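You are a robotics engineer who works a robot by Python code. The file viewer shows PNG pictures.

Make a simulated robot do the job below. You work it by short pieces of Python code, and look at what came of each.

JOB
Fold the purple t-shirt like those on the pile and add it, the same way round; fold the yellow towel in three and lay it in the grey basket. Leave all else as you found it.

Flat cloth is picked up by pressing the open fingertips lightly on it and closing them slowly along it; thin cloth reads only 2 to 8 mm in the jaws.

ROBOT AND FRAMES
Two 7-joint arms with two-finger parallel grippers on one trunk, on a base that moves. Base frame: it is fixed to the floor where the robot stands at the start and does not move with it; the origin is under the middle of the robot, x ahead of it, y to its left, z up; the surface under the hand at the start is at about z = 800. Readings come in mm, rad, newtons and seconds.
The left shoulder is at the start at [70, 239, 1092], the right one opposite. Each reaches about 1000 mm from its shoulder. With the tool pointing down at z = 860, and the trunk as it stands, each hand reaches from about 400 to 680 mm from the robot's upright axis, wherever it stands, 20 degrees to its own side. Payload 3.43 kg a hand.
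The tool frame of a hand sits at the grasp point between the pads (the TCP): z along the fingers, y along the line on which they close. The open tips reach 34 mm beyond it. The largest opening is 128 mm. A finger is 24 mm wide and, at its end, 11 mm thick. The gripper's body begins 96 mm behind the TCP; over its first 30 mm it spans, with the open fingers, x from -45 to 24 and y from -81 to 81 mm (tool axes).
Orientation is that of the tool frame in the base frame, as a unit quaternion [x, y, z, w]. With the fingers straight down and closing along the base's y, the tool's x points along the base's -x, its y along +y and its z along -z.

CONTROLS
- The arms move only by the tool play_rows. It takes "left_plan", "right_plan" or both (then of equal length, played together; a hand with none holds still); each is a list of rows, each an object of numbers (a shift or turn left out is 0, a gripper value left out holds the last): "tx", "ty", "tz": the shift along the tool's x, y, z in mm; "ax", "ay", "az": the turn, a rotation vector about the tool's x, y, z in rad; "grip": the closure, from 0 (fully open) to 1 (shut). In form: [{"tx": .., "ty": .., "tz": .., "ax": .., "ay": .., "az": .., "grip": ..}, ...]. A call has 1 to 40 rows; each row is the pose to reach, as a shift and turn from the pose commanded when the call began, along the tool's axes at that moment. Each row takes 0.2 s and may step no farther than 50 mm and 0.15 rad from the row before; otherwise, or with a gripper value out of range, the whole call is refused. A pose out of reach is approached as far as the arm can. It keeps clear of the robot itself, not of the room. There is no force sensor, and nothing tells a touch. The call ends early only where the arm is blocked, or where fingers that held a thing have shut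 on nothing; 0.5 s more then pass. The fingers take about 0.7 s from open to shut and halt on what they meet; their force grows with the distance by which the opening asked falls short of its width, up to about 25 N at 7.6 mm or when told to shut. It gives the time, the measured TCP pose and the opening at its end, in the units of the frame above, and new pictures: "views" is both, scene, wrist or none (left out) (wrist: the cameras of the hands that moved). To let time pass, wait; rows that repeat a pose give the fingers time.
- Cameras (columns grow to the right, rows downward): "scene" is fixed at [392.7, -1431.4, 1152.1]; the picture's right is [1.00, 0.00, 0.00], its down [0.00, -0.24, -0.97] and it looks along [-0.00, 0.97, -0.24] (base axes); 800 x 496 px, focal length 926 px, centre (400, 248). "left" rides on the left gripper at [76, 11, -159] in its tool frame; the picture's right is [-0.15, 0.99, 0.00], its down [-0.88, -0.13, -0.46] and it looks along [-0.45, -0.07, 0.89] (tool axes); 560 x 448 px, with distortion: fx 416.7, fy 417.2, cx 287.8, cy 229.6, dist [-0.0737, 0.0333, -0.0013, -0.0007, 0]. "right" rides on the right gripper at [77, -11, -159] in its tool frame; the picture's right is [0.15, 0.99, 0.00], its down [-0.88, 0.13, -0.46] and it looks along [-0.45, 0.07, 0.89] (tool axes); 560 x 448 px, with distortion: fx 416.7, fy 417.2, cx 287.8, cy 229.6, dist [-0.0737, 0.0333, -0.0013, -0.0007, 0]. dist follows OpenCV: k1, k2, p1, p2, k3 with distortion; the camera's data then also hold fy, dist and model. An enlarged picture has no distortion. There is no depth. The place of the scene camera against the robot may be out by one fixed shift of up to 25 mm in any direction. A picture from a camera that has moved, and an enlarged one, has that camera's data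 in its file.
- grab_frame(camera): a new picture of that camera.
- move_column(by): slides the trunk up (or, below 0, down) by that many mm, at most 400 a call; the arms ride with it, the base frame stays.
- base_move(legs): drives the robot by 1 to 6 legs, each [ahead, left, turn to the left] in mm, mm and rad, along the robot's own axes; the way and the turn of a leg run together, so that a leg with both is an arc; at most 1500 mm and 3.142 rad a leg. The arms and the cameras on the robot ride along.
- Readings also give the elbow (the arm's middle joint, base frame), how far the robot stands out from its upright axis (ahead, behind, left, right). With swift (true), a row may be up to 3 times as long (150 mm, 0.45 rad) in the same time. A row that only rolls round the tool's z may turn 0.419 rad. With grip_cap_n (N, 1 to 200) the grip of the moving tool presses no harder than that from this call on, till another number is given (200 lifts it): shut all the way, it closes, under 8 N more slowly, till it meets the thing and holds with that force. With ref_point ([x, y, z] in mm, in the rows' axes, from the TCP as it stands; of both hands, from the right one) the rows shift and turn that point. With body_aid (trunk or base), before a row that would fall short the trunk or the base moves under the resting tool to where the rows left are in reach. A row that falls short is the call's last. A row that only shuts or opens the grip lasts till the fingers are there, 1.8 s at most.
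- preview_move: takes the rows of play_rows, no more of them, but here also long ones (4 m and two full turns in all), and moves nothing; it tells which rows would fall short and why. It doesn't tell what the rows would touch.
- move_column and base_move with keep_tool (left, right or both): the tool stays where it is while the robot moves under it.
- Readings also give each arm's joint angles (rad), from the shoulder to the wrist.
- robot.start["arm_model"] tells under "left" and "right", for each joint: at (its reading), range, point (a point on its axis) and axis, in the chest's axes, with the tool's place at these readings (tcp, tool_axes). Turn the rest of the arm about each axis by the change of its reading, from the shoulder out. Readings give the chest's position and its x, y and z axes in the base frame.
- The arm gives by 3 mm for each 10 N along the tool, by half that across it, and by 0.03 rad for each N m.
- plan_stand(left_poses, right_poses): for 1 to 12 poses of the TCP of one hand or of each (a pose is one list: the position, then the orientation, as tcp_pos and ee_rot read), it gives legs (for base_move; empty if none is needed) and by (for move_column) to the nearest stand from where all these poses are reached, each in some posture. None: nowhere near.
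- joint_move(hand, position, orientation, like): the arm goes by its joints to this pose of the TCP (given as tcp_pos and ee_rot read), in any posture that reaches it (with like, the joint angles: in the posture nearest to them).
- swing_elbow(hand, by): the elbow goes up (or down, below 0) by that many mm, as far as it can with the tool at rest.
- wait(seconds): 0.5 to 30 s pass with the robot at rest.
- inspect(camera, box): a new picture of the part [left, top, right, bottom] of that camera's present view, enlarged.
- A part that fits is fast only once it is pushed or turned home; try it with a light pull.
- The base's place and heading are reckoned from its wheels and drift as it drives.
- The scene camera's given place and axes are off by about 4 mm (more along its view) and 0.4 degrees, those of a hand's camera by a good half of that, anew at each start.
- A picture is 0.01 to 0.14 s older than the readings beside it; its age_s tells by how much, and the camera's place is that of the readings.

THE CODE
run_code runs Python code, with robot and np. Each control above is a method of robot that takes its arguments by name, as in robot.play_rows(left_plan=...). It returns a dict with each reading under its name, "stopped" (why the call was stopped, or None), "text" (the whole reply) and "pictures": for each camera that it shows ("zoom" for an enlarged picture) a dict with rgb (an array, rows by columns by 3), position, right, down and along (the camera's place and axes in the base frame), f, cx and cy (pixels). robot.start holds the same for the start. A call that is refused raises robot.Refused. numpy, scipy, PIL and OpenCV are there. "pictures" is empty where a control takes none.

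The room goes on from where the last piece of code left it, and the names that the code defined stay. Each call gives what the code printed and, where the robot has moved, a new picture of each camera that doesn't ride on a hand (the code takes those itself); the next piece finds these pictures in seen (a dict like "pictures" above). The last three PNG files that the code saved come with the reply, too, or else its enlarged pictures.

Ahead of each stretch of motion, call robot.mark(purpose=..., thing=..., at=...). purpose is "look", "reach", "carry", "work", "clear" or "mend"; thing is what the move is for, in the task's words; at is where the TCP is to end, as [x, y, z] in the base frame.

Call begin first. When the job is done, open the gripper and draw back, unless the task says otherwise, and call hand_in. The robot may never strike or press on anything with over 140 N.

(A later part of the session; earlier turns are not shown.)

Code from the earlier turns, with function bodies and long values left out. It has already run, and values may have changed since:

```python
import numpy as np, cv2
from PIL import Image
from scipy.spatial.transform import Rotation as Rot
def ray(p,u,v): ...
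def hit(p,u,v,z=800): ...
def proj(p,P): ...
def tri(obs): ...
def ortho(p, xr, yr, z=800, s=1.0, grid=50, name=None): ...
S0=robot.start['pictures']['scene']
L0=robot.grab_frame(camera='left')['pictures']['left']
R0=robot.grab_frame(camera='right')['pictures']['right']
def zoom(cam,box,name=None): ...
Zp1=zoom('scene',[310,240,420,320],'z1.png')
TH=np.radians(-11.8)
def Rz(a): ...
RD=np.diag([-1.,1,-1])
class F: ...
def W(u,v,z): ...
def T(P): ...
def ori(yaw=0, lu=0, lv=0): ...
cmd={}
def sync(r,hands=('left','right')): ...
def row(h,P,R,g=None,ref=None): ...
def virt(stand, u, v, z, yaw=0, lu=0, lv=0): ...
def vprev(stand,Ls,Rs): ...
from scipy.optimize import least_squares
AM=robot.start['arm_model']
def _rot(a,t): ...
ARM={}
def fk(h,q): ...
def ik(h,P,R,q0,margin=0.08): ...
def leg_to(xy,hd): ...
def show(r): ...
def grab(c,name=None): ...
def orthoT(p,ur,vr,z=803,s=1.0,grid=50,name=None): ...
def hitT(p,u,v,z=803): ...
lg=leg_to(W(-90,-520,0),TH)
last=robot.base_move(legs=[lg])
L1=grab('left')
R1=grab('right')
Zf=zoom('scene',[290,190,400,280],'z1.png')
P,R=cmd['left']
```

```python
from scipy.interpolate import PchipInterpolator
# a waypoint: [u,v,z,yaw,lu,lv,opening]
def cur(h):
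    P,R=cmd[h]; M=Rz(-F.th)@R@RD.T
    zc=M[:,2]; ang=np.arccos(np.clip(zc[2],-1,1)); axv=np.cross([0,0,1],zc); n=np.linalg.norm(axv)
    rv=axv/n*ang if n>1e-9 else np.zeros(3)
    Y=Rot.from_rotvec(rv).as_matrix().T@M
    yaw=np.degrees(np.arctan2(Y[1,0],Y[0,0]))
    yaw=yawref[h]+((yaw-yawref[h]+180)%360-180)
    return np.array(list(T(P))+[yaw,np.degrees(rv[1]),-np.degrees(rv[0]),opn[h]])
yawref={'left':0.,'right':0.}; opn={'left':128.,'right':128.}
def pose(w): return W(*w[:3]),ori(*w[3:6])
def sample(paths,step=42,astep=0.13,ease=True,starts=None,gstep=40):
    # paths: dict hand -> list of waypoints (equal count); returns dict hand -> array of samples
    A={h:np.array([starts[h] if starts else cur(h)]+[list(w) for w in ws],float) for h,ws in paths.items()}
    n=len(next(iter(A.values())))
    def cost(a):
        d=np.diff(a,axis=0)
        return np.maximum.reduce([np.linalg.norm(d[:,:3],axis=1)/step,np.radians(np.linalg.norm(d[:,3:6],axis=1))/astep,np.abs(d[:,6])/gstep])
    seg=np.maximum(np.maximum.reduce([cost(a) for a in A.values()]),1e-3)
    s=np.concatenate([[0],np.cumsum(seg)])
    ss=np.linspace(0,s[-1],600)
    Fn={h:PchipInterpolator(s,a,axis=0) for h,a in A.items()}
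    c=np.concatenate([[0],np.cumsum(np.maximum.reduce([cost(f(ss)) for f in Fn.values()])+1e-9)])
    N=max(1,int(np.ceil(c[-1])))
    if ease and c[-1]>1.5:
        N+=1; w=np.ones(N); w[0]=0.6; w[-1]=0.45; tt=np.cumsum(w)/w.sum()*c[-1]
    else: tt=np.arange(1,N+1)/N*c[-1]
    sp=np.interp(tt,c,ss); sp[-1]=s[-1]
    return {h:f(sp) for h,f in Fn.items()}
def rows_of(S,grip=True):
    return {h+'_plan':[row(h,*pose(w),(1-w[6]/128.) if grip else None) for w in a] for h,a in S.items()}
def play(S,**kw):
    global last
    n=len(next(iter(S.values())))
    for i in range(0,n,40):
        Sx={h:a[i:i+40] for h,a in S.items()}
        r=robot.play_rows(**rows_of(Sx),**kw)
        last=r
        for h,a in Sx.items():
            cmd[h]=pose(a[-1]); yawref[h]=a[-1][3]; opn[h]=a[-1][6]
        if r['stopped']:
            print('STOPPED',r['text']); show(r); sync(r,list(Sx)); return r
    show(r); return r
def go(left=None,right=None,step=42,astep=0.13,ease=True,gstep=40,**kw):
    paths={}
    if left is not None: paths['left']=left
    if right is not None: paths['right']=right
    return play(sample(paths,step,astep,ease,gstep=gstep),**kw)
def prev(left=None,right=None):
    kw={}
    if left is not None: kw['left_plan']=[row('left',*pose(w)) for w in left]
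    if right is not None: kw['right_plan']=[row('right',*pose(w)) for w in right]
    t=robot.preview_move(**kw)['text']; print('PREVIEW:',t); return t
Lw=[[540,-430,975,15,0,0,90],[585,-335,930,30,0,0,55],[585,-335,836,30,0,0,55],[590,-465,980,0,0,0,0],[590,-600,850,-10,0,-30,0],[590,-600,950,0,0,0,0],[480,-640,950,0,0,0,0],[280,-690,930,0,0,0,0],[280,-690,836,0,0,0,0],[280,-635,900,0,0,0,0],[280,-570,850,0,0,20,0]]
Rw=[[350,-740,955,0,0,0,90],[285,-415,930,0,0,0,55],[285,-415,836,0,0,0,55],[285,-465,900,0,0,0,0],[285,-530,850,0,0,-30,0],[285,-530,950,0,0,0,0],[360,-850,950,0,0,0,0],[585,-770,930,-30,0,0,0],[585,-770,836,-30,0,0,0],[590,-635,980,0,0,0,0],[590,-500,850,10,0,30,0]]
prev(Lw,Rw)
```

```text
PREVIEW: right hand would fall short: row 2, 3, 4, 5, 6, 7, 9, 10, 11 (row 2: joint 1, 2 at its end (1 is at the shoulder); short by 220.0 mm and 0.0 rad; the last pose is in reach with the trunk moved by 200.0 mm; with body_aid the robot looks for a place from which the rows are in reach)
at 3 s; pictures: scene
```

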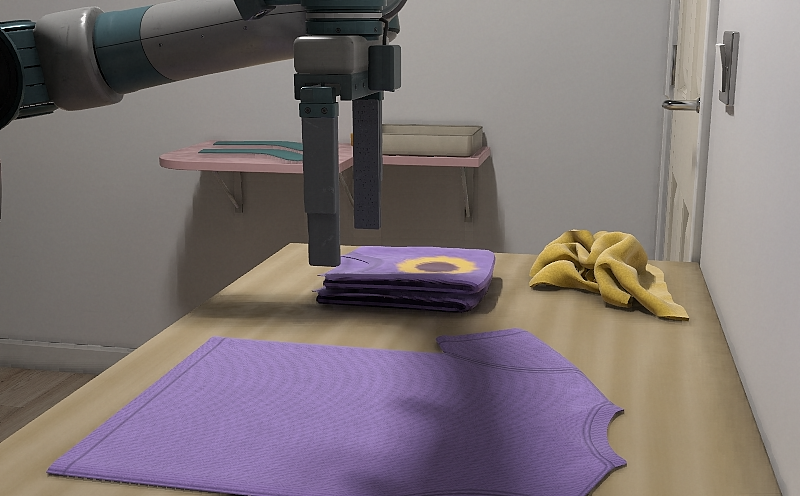

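```python
def chest():
    return np.array(last['chest position'],float),np.array(last['chest axes'],float).T
def ikT(h,w,q0,margin=0.08):
    c,A=chest(); P,R=pose(w); return ik(h,A.T@(P-c),A.T@R,np.array(q0,float),margin)
def fkT(h,q):
    c,A=chest(); p,R,pts=fk(h,q); return T(A@p+c),A@R,T(pts@A.T+c)
print(fkT('right',last['right_joint angles'])[0])
wR=[290,-420,950,0,0,0,55]
for q0 in ([1.74,0.16,-1.42,1.56,-1.4,1.75,-1.72],[1.5,0.2,-1.2,1.9,-1.4,1.6,-1.5],[1.9,0.2,-1.6,1.9,-1.2,1.6,-1.5]):
    q,e=ikT('right',wR,q0); print(q.round(2),round(e,1),fkT('right',q)[2][3].round())
    qa=np.array(last['right_joint angles'])
    print([tuple(fkT('right',qa+(q-qa)*t)[0].round().astype(int).tolist()) for t in np.linspace(0,1,6)])
    q2,e=ikT('right',[285,-415,836,0,0,0,55],q); print('  low',q2.round(2),round(e,1),fkT('right',q2)[2][3].round())
```

```text
[ 269.2437656  -993.22773015  973.34494935]
[ 1.72  0.03 -1.44  2.03 -1.37  1.63 -1.14] 0.0 [ 402. -738. 1160.]
[(269, -993, 973), (307, -925, 911), (357, -795, 893), (374, -643, 918), (342, -508, 949), (290, -420, 950)]
  low [ 1.56  0.02 -1.62  2.06 -1.6   1.54 -1.11] 0.0 [ 407. -730. 1084.]
[ 1.64  0.02 -1.36  2.03 -1.42  1.73 -1.12] 0.0 [ 406. -732. 1127.]
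[(269, -993, 973), (305, -928, 909), (353, -803, 886), (372, -653, 907), (345, -516, 940), (290, -420, 950)]
  low [ 1.47  0.02 -1.54  2.06 -1.64  1.64 -1.11] 0.0 [ 405. -731. 1051.]
[ 1.88  0.04 -1.58  2.03 -1.29  1.44 -1.18] 0.0 [ 387. -742. 1222.]
[(269, -993, 973), (312, -917, 915), (363, -778, 908), (374, -621, 940), (335, -490, 964), (290, -420, 950)]
  low [ 1.72 -0.   -1.76  2.06 -1.53  1.34 -1.11] 0.0 [ 403. -723. 1148.]
at 3 s; pictures: none, as the robot has not moved
```

```python
robot.mark(purpose='reach',thing='purple t-shirt, left sleeve',at=[float(a) for a in W(560,-330,985)])
last=robot.move_column(by=90); sync(last); show(last)
L2=grab('left');R2=grab('right')
go(left=[[560,-330,985,30,0,0,60]])
L3=grab('left')
Image.fromarray(np.hstack([L2['rgb'],R2['rgb'],L3['rgb']])).save('lr.png')
Image.fromarray(np.hstack([orthoT(L2,(200,850),(-900,-200)),orthoT(L3,(200,850),(-600,100))])).save('o.png')
```

```text
t 5.3 stopped None
left T [ 483.7 -561.9 1084.1] err [0. 0. 0.] aerr 0.0 open 128.1 q [ 1.74  0.17 -1.42  1.56 -1.41  1.75 -1.72] elb [ 401. -237. 1258.]
right T [ 273.2 -994.9 1060.9] err [0. 0. 0.] aerr 0.0 open 128.1 q [ 0.26  1.86 -0.1   2.26 -1.25  1.52 -2.51] elb [  -21. -1165.  1306.]
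base [ -91.5 -515.     0. ] 0.17 chest z 1181.9 out [620.0, 300.0, 340.0, 740.0]
t 8.1 stopped None
left T [ 559.3 -329.5  986.1] err [-0.7  0.5  1.1] aerr 0.2 open 59.8 q [ 1.59  0.6  -1.48  1.62 -1.56  1.66 -1.6 ] elb [ 352.  -60. 1192.]
right T [ 273.1 -994.6 1061.4] err [-0.2  0.3  0.5] aerr 0.0 open 128.1 q [ 0.26  1.86 -0.1   2.26 -1.25  1.52 -2.52] elb [  -22. -1165.  1306.]
base [ -91.5 -515.     0. ] 0.17 chest z 1182.0 out [700.0, 300.0, 530.0, 740.0]
at 8 s; pictures: scene, lr.png, o.png
```

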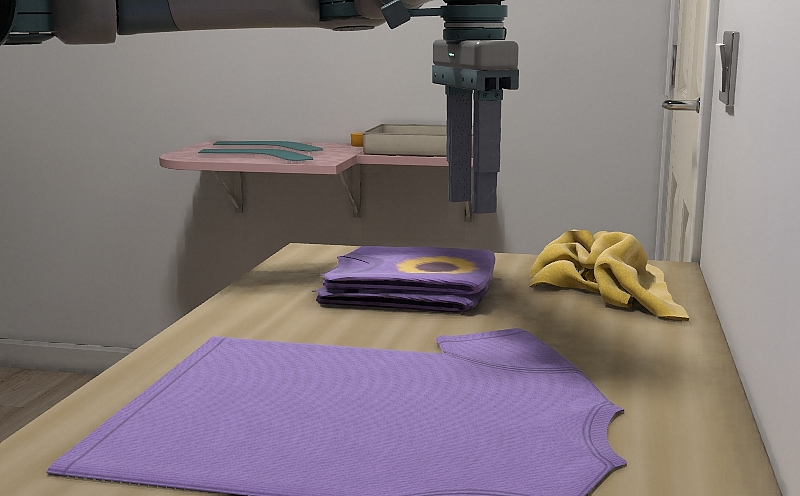

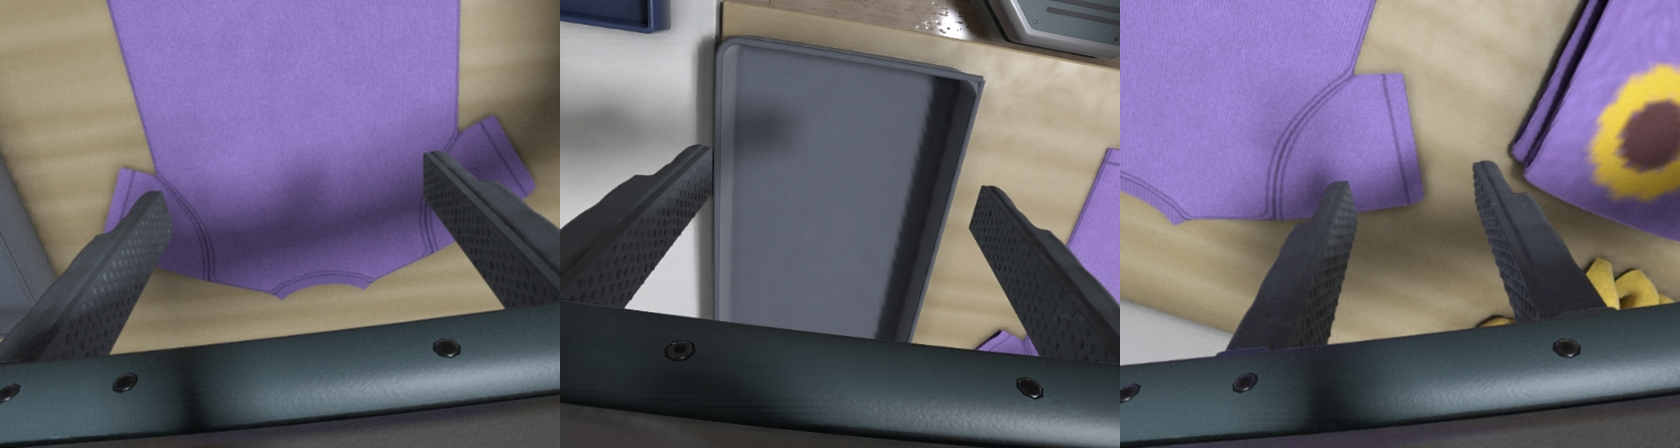

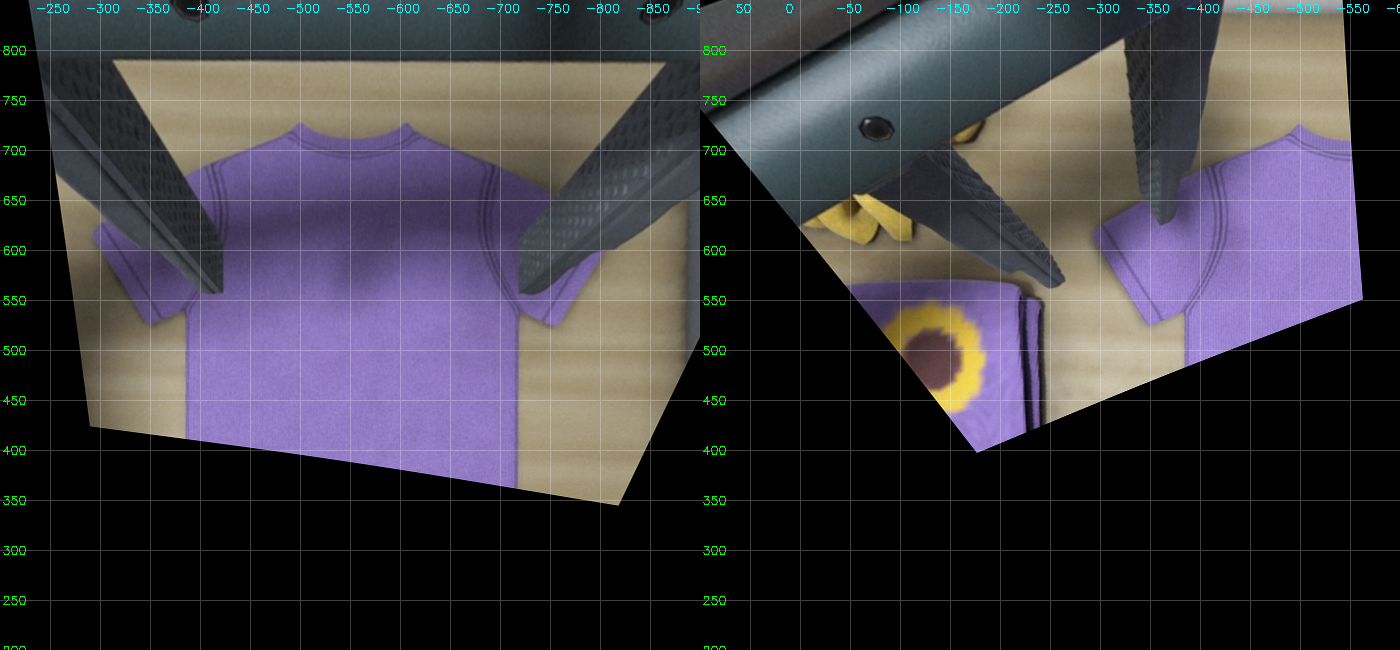

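```python
print('neckL',T(tri([(L2,371,290),(L3,66,221)])[0]))
print('slv1',T(tri([(L2,495,114),(L3,283,74),(L1,540,136)])[0]))
print('slv2',T(tri([(L2,535,186),(L3,304,197)])[0]))
print('pit',T(tri([(L2,457,133),(L3,234,74),(L1,495,158)])[0]))
print('basket corner',tri([(R1,1026-560,96),(R2,984-560,77)]),T(tri([(R1,1026-560,96),(R2,984-560,77)])[0]))
wR=[275,-420,975,0,0,0,128]
q,e=ikT('right',wR,[1.7,0.05,-1.44,2.03,-1.37,1.6,-1.14]); print(q.round(2),e)
qa=np.array(last['right_joint angles'])
print([tuple(fkT('right',qa+(q-qa)*t)[0].round().astype(int).tolist()) for t in np.linspace(0,1,8)])
P,R=pose(wR)
robot.mark(purpose='reach',thing='purple t-shirt, left hem corner',at=[float(a) for a in P])
last=robot.joint_move(hand='right',position=[float(a) for a in P],orientation=[float(a) for a in Rot.from_matrix(R).as_quat()],like=[float(a) for a in q])
cmd['right']=(P,R); show(last)
R3=grab('right','r.png')
orthoT(R3,(150,550),(-650,-150),s=2,name='o.png');
```

```text
neckL [ 724.39069368 -490.05644821  802.97009302]
slv1 [ 524.74341332 -347.2811759   805.85982858]
slv2 [ 615.47112256 -291.72453517  801.90796715]
pit [ 540.75966669 -383.71273141  799.92143545]
basket corner (array([  36.24987793, -913.67801621,  858.41367567]), [0.04478488266923531, 0.04478488266915285]) [ 222.32737032 -886.95665698  858.41367567]
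[ 1.63  0.02 -1.54  2.09 -1.5   1.57 -1.07] 0.004041551349538156
[(270, -993, 1064), (291, -950, 1006), (324, -870, 968), (352, -765, 956), (360, -653, 964), (344, -550, 979), (309, -470, 985), (275, -420, 975)]
t 14.2 stopped None
left T [ 559.4 -327.5  985.9] err [-0.6  2.5  0.9] aerr 0.3 open 59.8 q [ 1.61  0.6  -1.5   1.62 -1.54  1.66 -1.6 ] elb [ 351.  -60. 1193.]
right T [ 275.5 -419.5  974.5] err [ 0.5  0.5 -0.5] aerr 0.3 open 128.1 q [ 1.64  0.02 -1.52  2.1  -1.49  1.58 -1.06] elb [ 406. -730. 1208.]
base [ -91.5 -515.     0. ] 0.17 chest z 1176.1 out [700.0, 300.0, 530.0, 300.0]
at 14 s; pictures: scene, r.png, o.png
```

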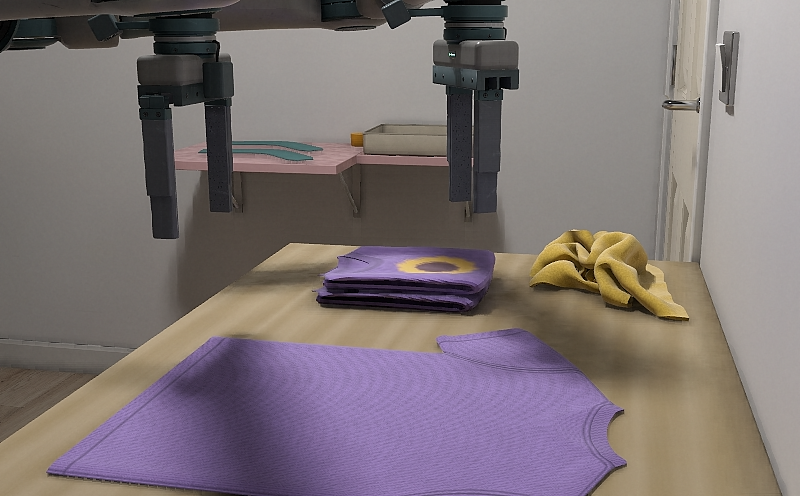

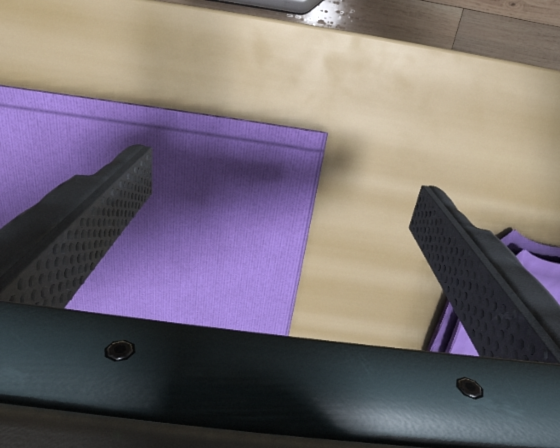

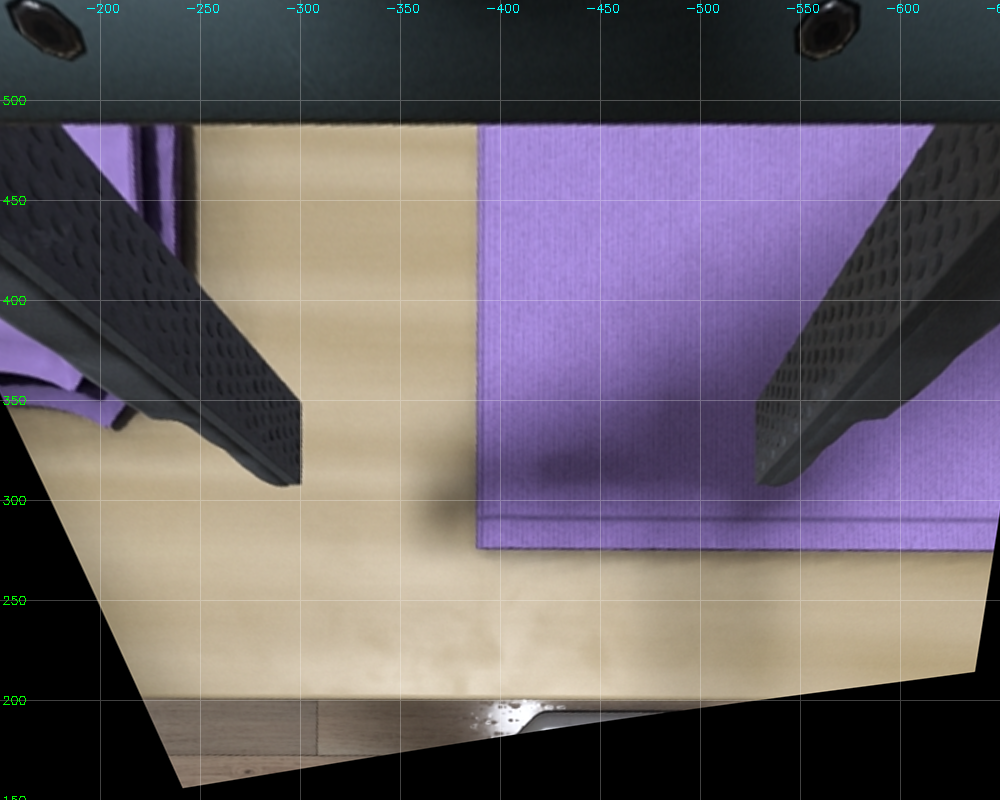

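```python
ims=[]
for z in (835,845,855):
    ims.append(np.hstack([orthoT(p,(320,590),(-280,-20),z=z,s=1.4,grid=50) for p in (L0,L3,R0,R3)]))
Image.fromarray(np.vstack(ims)).save('o.png')
```

```text
at 14 s; pictures: o.png
```

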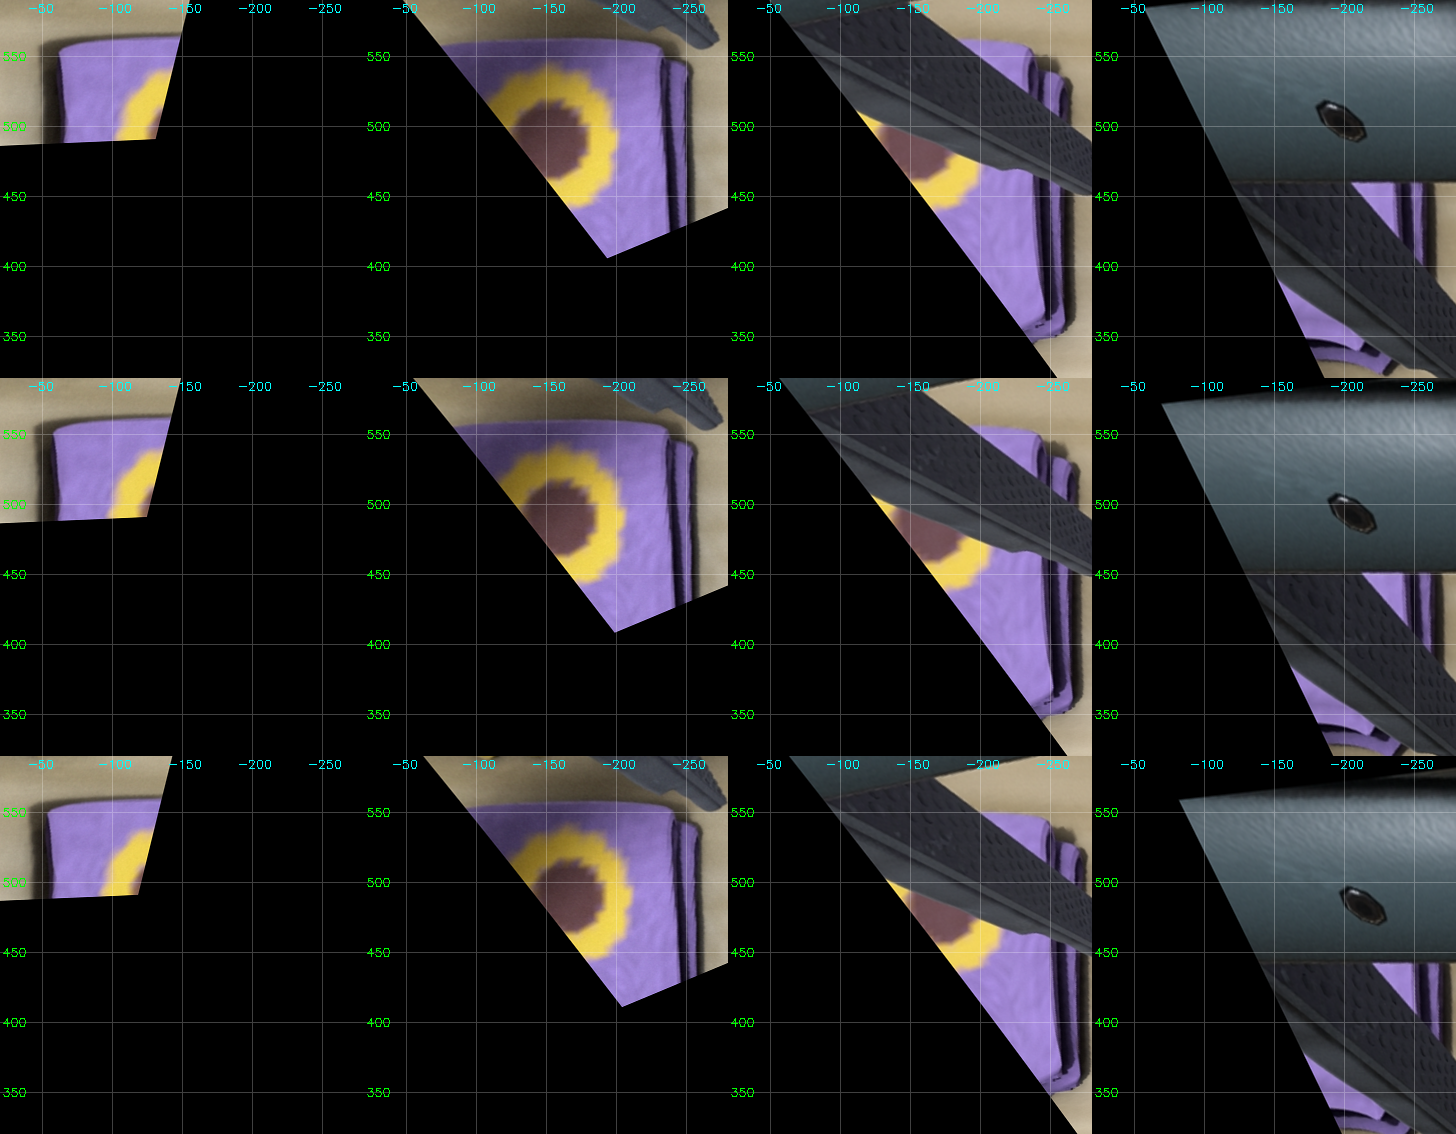

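```python
d=np.array([0.852,0.524]); n=np.array([0.524,-0.852])
gS=np.array([525,-348])+d*107*0.64+n*23
gH=np.array([291,-388-20.])
print(gS,gH)
robot.mark(purpose='reach',thing='purple t-shirt, left sleeve and hem corner',at=[float(a) for a in W(*gS,834)])
go(left=[[*gS,890,31.6,0,0,36],[*gS,848,31.6,0,0,36]],right=[[*gH,890,0,0,0,45],[*gH,848,0,0,0,32]])
L=grab('left');R=grab('right')
Image.fromarray(np.hstack([L['rgb'],R['rgb']])).save('lr.png')
Image.fromarray(np.hstack([orthoT(L,(520,700),(-430,-250),s=3,grid=10*2),orthoT(R,(220,400),(-490,-310),s=3,grid=20)])).save('o.png')
```

```text
[ 595.39696 -331.71248] [ 291. -408.]
t 16.7 stopped None
left T [ 594.8 -330.8  849.6] err [-0.6  1.   1.6] aerr 0.3 open 36.0 q [ 1.42  0.54 -1.56  1.45 -1.69  1.48 -1.67] elb [ 361.  -84. 1121.]
right T [ 291.5 -408.4  848.1] err [ 0.5 -0.4  0.1] aerr 0.3 open 31.5 q [ 1.45  0.01 -1.72  2.01 -1.75  1.48 -1.12] elb [ 403. -726. 1121.]
base [ -91.6 -515.     0. ] 0.17 chest z 1176.0 out [740.0, 300.0, 510.0, 300.0]
at 17 s; pictures: scene, lr.png, o.png
```

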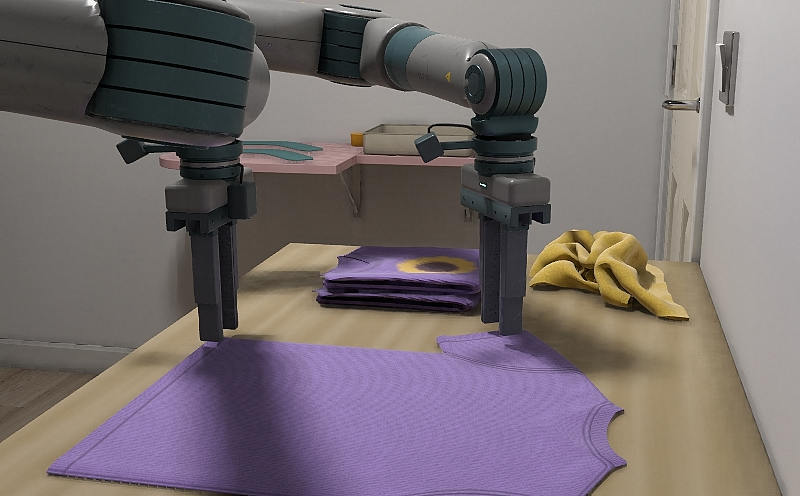

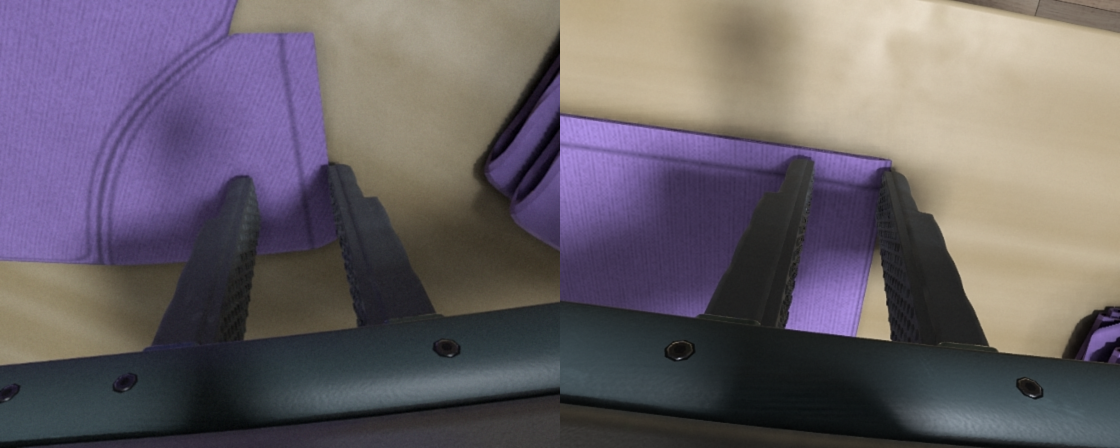

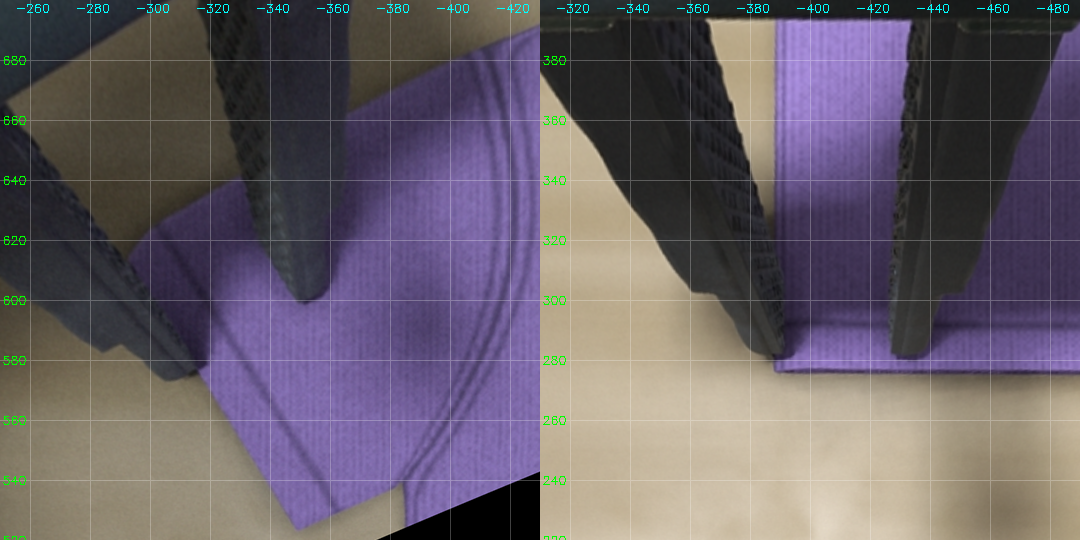

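```python
gS=gS+n*4; gH=gH+np.array([0,-2.])
go(left=[[*gS,831.5,31.6,0,0,36]],right=[[*gH,833,0,0,0,32]],step=9)
L=grab('left');R=grab('right')
Image.fromarray(np.hstack([L['rgb'],R['rgb']])).save('lr.png')
z=zoom('scene',[170,290,290,370],'z1.png')
```

```text
t 17.6 stopped None
left T [ 596.7 -334.2  836.6] err [-0.8  0.9  5.1] aerr 0.3 open 36.0 q [ 1.41  0.52 -1.57  1.43 -1.7   1.46 -1.67] elb [ 362.  -90. 1113.]
right T [ 290.5 -409.6  836.7] err [-0.5  0.4  3.7] aerr 0.3 open 31.5 q [ 1.44  0.01 -1.74  2.01 -1.77  1.47 -1.12] elb [ 402. -727. 1113.]
base [ -91.5 -515.     0. ] 0.17 chest z 1176.5 out [740.0, 300.0, 500.0, 300.0]
at 18 s; pictures: scene, lr.png, z1.png
```

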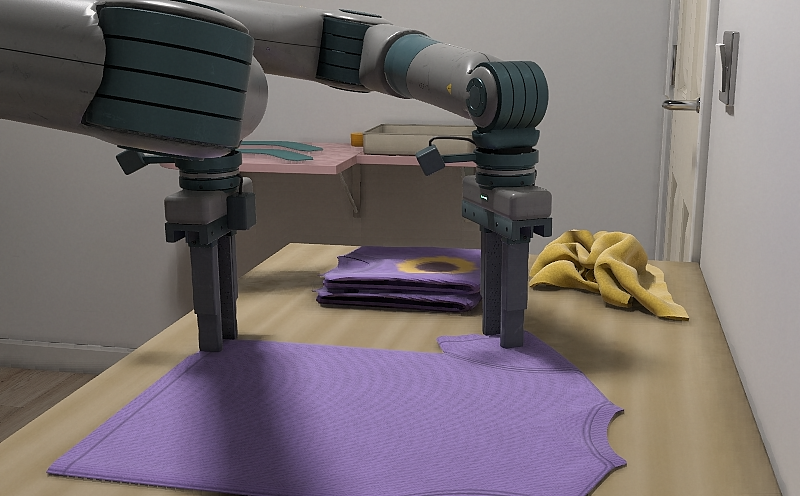

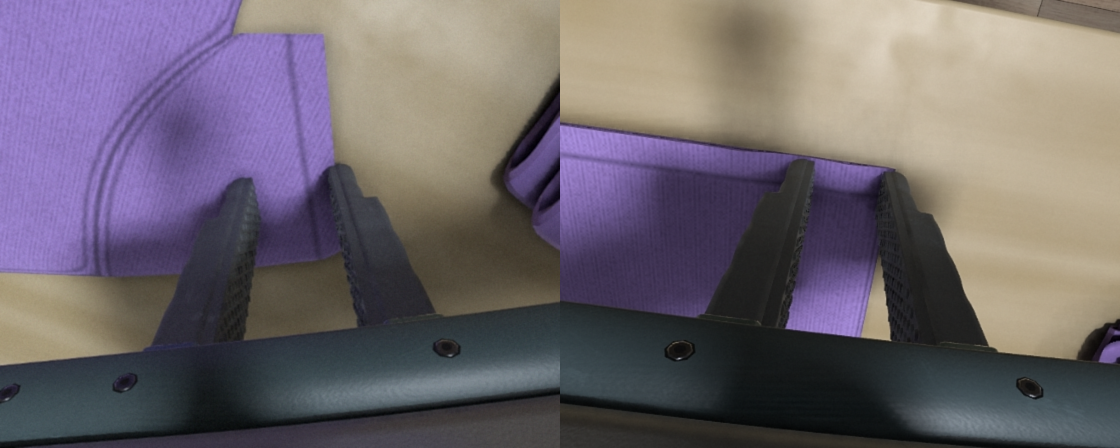

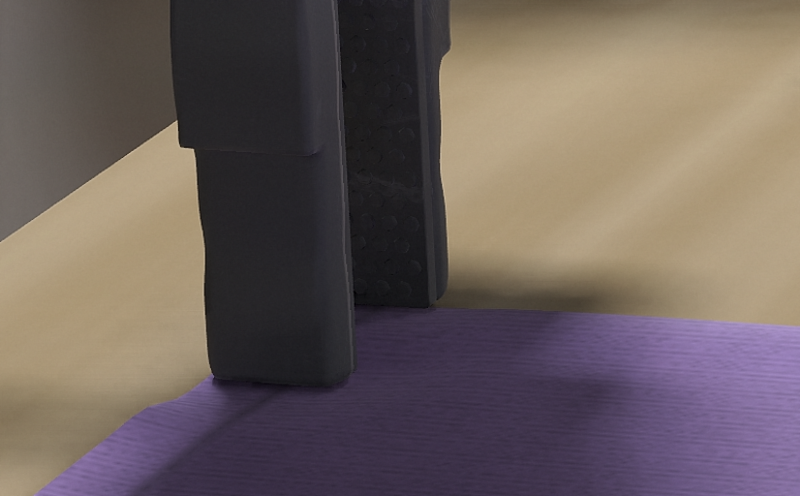

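```python
gS2=gS+n*9; gH2=gH+np.array([0,-8.])
go(left=[[*gS2,832.7,31.6,0,0,0]],right=[[*gH2,834.2,0,0,0,0]],gstep=6,ease=False)
L=grab('left');R=grab('right')
Image.fromarray(np.hstack([L['rgb'],R['rgb']])).save('lr.png')
z=zoom('scene',[170,290,290,370],'z1.png')
z=zoom('scene',[430,290,570,380],'z2.png')
```

```text
t 19.4 stopped None
left T [ 602.1 -342.1  836.6] err [-0.1  0.7  3.9] aerr 0.2 open 5.2 q [ 1.41  0.5  -1.57  1.4  -1.7   1.47 -1.68] elb [ 366. -100. 1113.]
right T [ 290.8 -416.9  836.7] err [-0.2  1.1  2.5] aerr 0.3 open 5.2 q [ 1.44  0.03 -1.74  2.02 -1.77  1.47 -1.12] elb [ 402. -733. 1113.]
base [ -91.5 -515.     0. ] 0.17 chest z 1176.1 out [750.0, 300.0, 490.0, 300.0]
at 19 s; pictures: scene, lr.png, z1.png, z2.png
```

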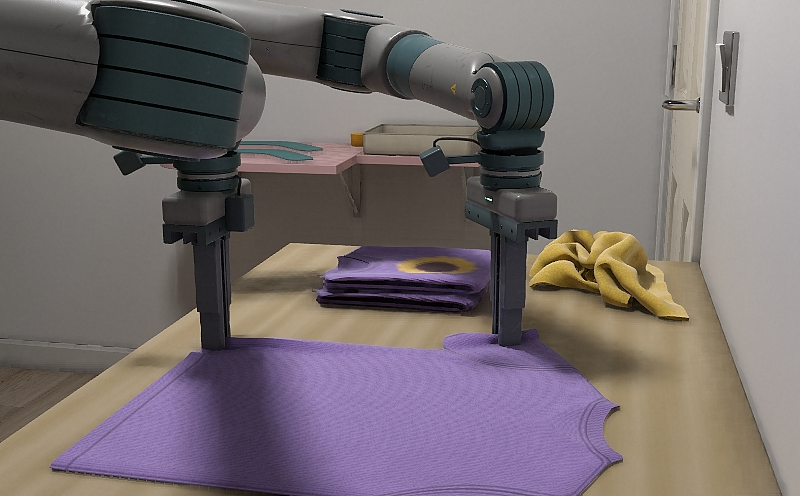

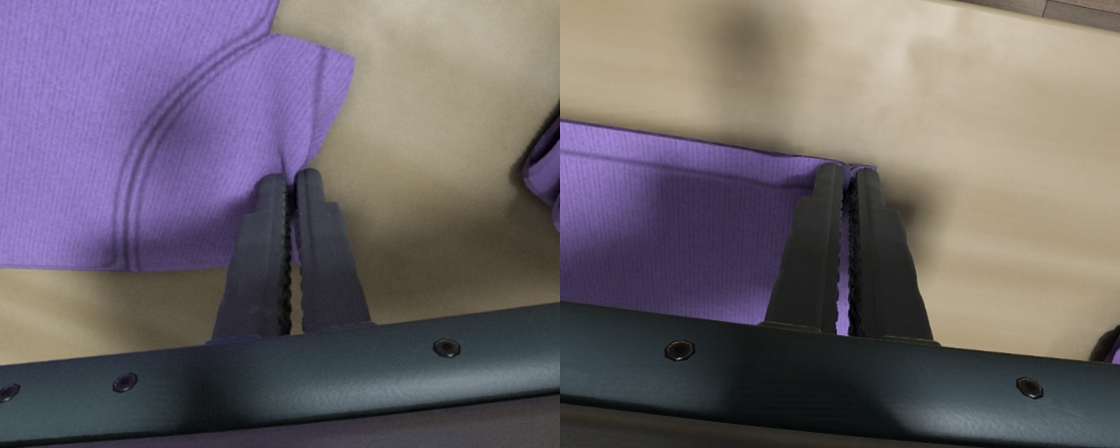

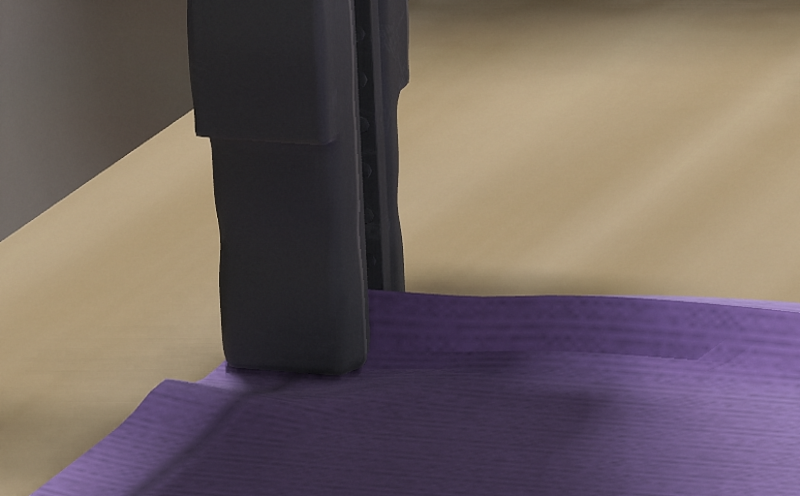

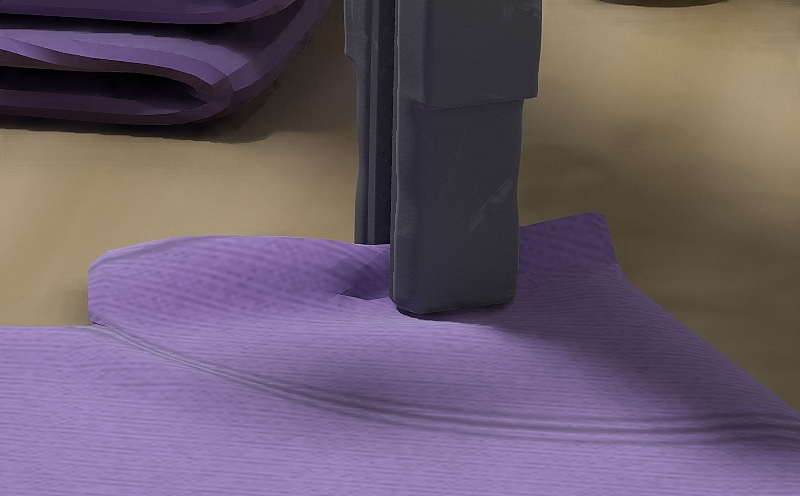

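```python
def tipw(u,v,z,yaw=0,lu=0,lv=0,o=0):
    up=Rot.from_rotvec(np.radians([-lv,lu,0])).apply([0,0,1.])
    return [*(np.array([u,v,z])+34*up),yaw,lu,lv,o]
def tip(h,r=None):
    r=r or last
    return T(np.array(r[h+'_tcp_pos'])+Rot.from_quat(r[h+'_ee_rot']).apply([0,0,34.])).round(1)
def pics(name='lr.png'):
    global L,R
    L=grab('left');R=grab('right')
    Image.fromarray(np.hstack([L['rgb'],R['rgb']])).save(name)
Lw=[tipw(602,-360,860,25,-3,0),tipw(602,-450,918,0,-10,-5),tipw(602,-540,882,-20,-15,-12),tipw(602,-569,830,-28,-15,-15)]
Rw=[tipw(291,-425,832,0,0,-3),tipw(291,-456,864,0,0,-14),tipw(291,-488,850,0,0,-27),tipw(291,-497,825,0,0,-35)]
t=prev(Lw,Rw)
if 'short' not in t.split('\n')[0] or 'no row' in t.lower():
    robot.mark(purpose='work',thing='purple t-shirt, fold the left side in',at=[float(a) for a in W(*Lw[-1][:3])])
    go(Lw,Rw,step=24)
    pics()
```

```text
PREVIEW: every row is in reach
t 24.0 stopped None
left T [ 593.  -577.1  863.5] err [-0.3  0.6  1.8] aerr 0.4 open 4.9 q [ 1.53 -0.04 -1.77  1.24 -1.88  1.56 -2.3 ] elb [ 405. -327. 1152.]
right T [ 290.8 -516.7  853.3] err [-0.2 -0.2  0.4] aerr 0.1 open 4.9 q [ 1.22  0.65 -1.62  2.4  -2.08  1.   -1.36] elb [ 316. -988. 1050.]
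base [ -91.6 -515.     0. ] 0.17 chest z 1176.1 out [710.0, 300.0, 300.0, 540.0]
at 24 s; pictures: scene, lr.png
```

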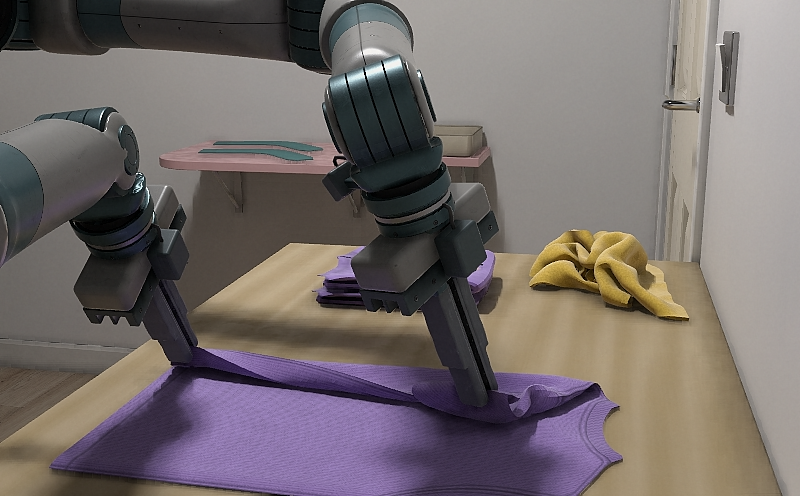

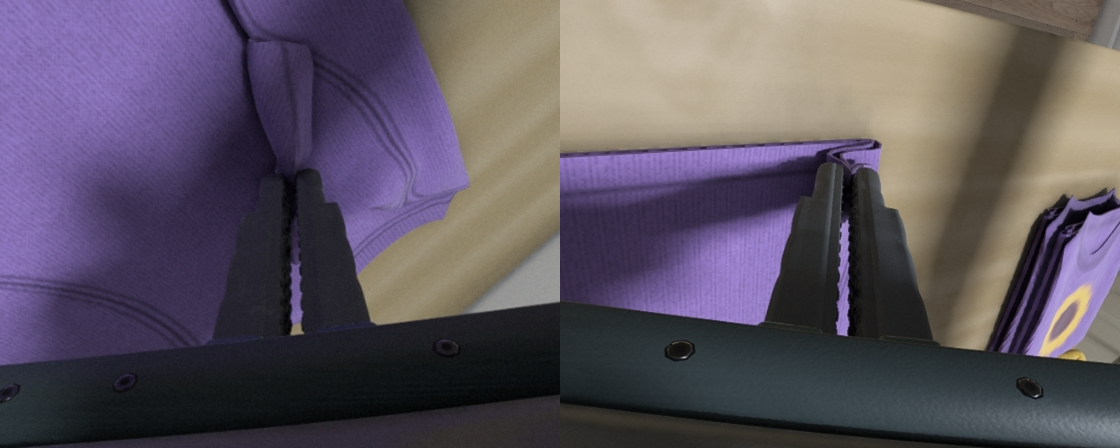

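```python
SOFF=np.array([10.5,0,-2.3])
def fixS(p):
    q=dict(p); q['position']=np.array(p['position'])+SOFF; return q
def scene(): return fixS(grab('scene'))
S=scene()
print(hitT(fixS(S0),213,337,805),hitT(fixS(S0),47,472,805),hitT(fixS(S0),624,411,805),hitT(fixS(S0),626,464,805))
Image.fromarray(np.hstack([orthoT(L,(230,780),(-750,-350),z=808,s=1.4),orthoT(R,(230,780),(-750,-350),z=808,s=1.4),orthoT(S,(230,780),(-750,-350),z=808,s=1.4)])).save('o.png')
z=zoom('scene',[150,310,400,430],'z1.png')
z=zoom('scene',[390,330,640,460],'z2.png')
```

```text
[ 280.75389082 -399.38292277  805.        ] [ 279.75953076 -725.58511702  805.        ] [ 726.46044212 -512.61569213  805.        ] [ 725.43925838 -618.45400565  805.        ]
at 24 s; pictures: o.png, z1.png, z2.png
```

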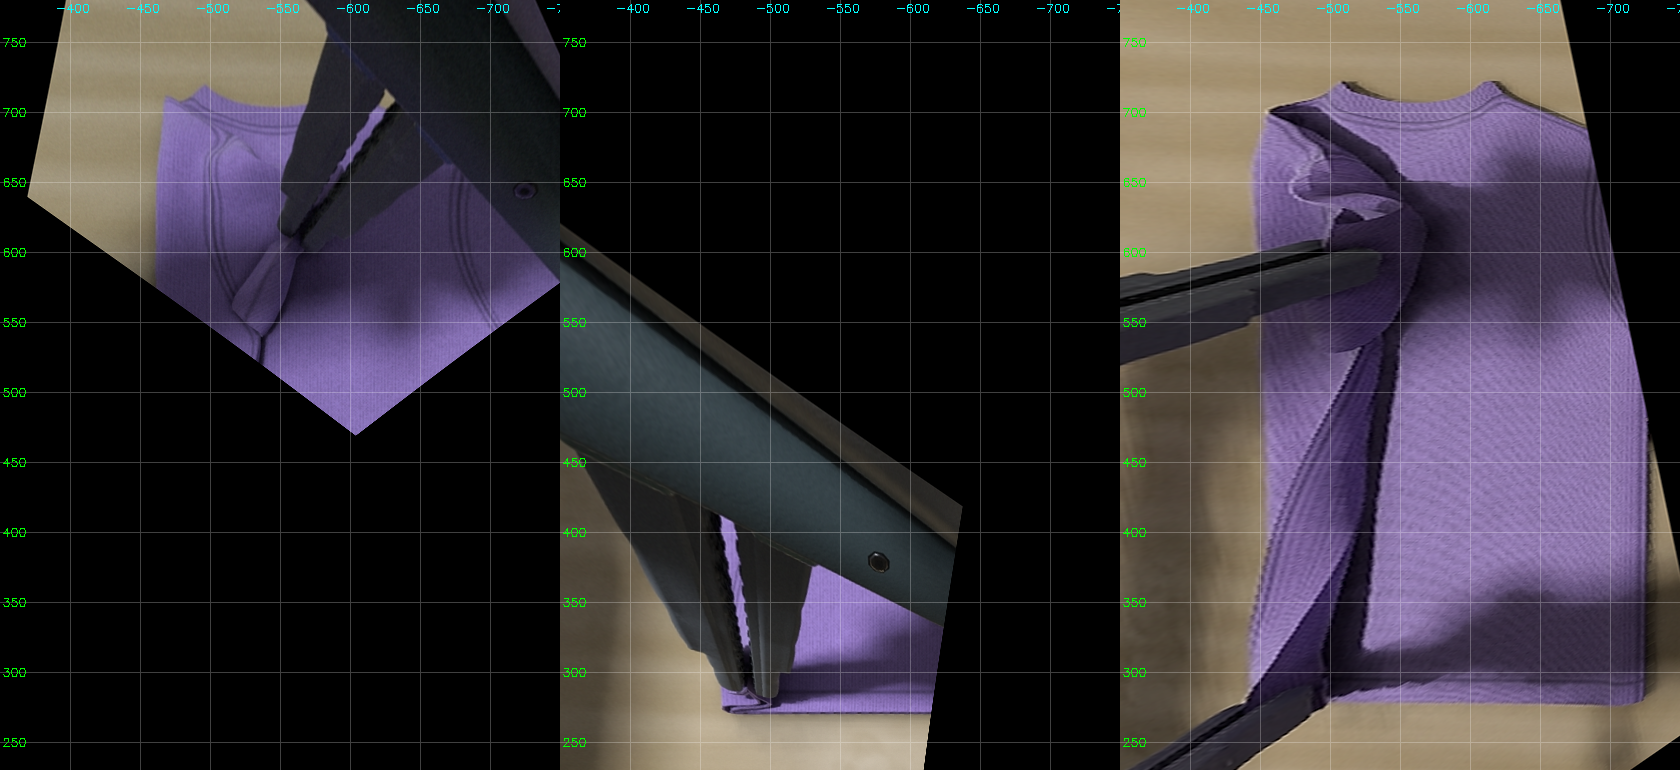

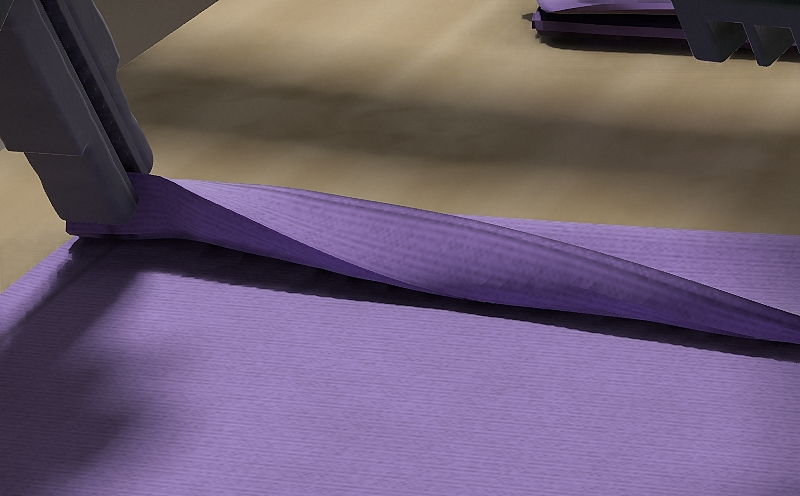

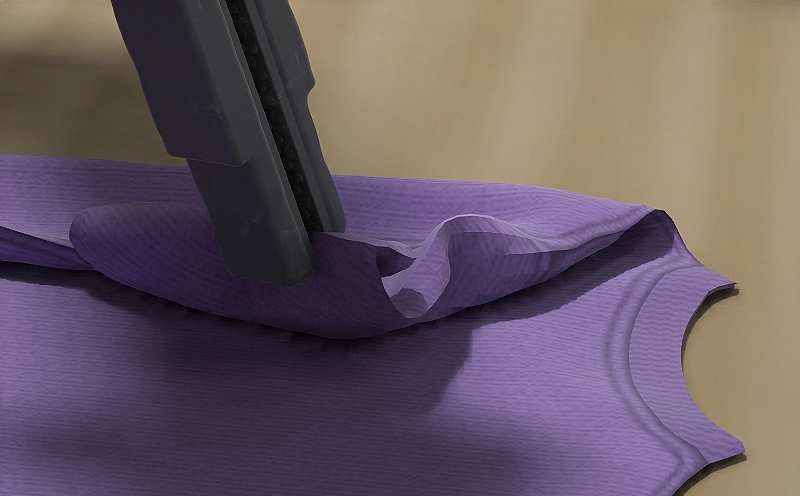

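```python
Lw=[tipw(598,-580,826,-28,-13,-8,26),tipw(590,-604,824,-28,-12,-3,40)]
Rw=[tipw(291,-507,822,0,0,-20,24),tipw(291,-524,820,0,0,-8,36)]
go(Lw,Rw,step=12,gstep=12)
pics()
z=zoom('scene',[150,310,400,430],'z1.png')
z=zoom('scene',[390,330,640,460],'z2.png')
```

```text
t 25.7 stopped None
left T [ 582.9 -605.5  858.6] err [0.  0.3 1.4] aerr 0.2 open 38.1 q [ 1.49  0.01 -1.68  1.29 -1.84  1.44 -2.3 ] elb [ 406. -305. 1138.]
right T [ 290.7 -528.6  854.1] err [-0.3  0.1  0.4] aerr 0.1 open 34.3 q [ 1.4   0.38 -1.69  2.33 -1.86  1.42 -1.18] elb [ 381. -885. 1105.]
base [ -91.6 -515.     0. ] 0.17 chest z 1176.1 out [700.0, 300.0, 300.0, 440.0]
at 26 s; pictures: scene, lr.png, z1.png, z2.png
```

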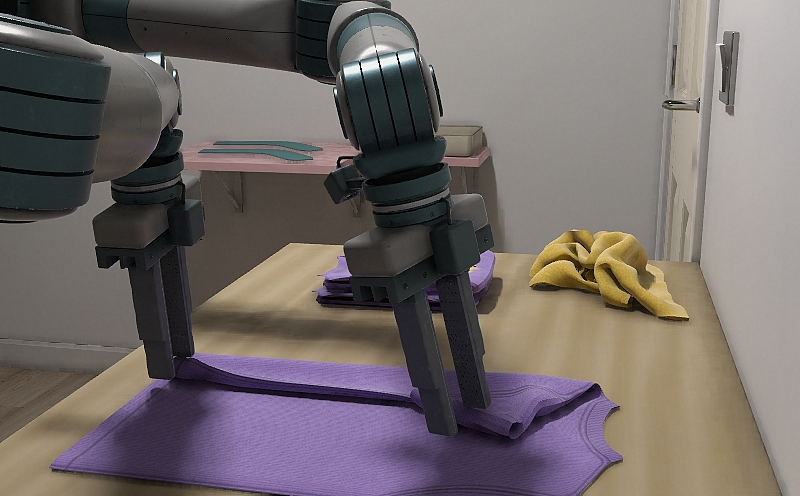

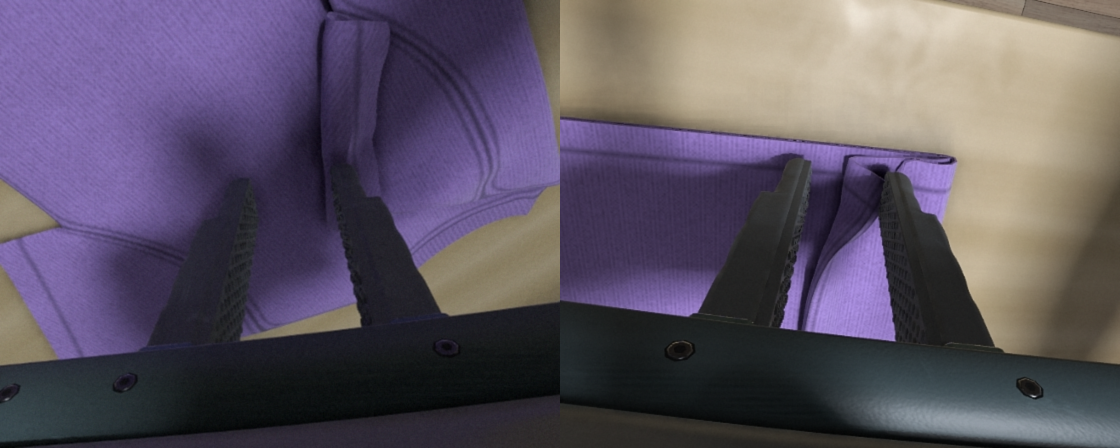

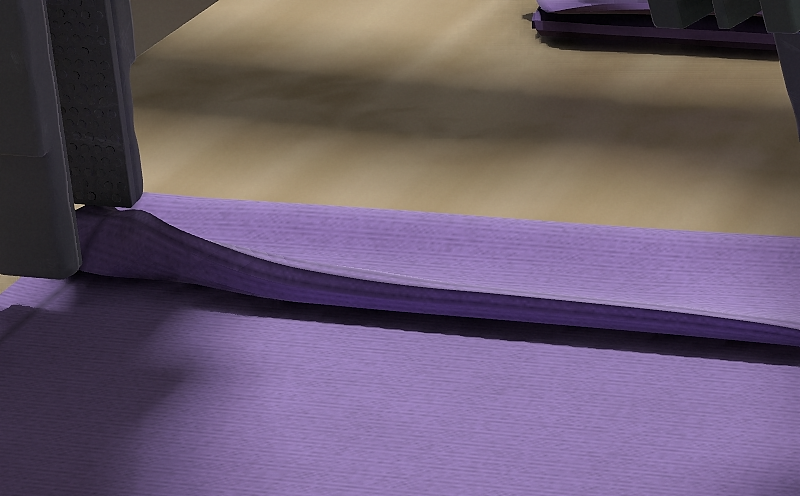

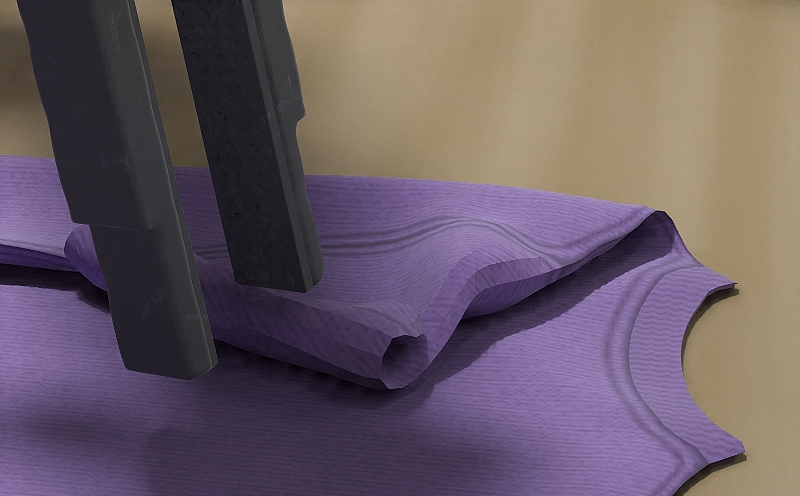

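```python
print(tip('left'),tip('right'))
Image.fromarray(np.hstack([orthoT(L,(500,740),(-660,-440),z=814,s=3,grid=20),orthoT(R,(230,470),(-660,-440),z=812,s=3,grid=20)])).save('o.png')
```

```text
[ 590.1 -603.6  825.4] [ 290.7 -523.8  820.4]
at 26 s; pictures: o.png
```

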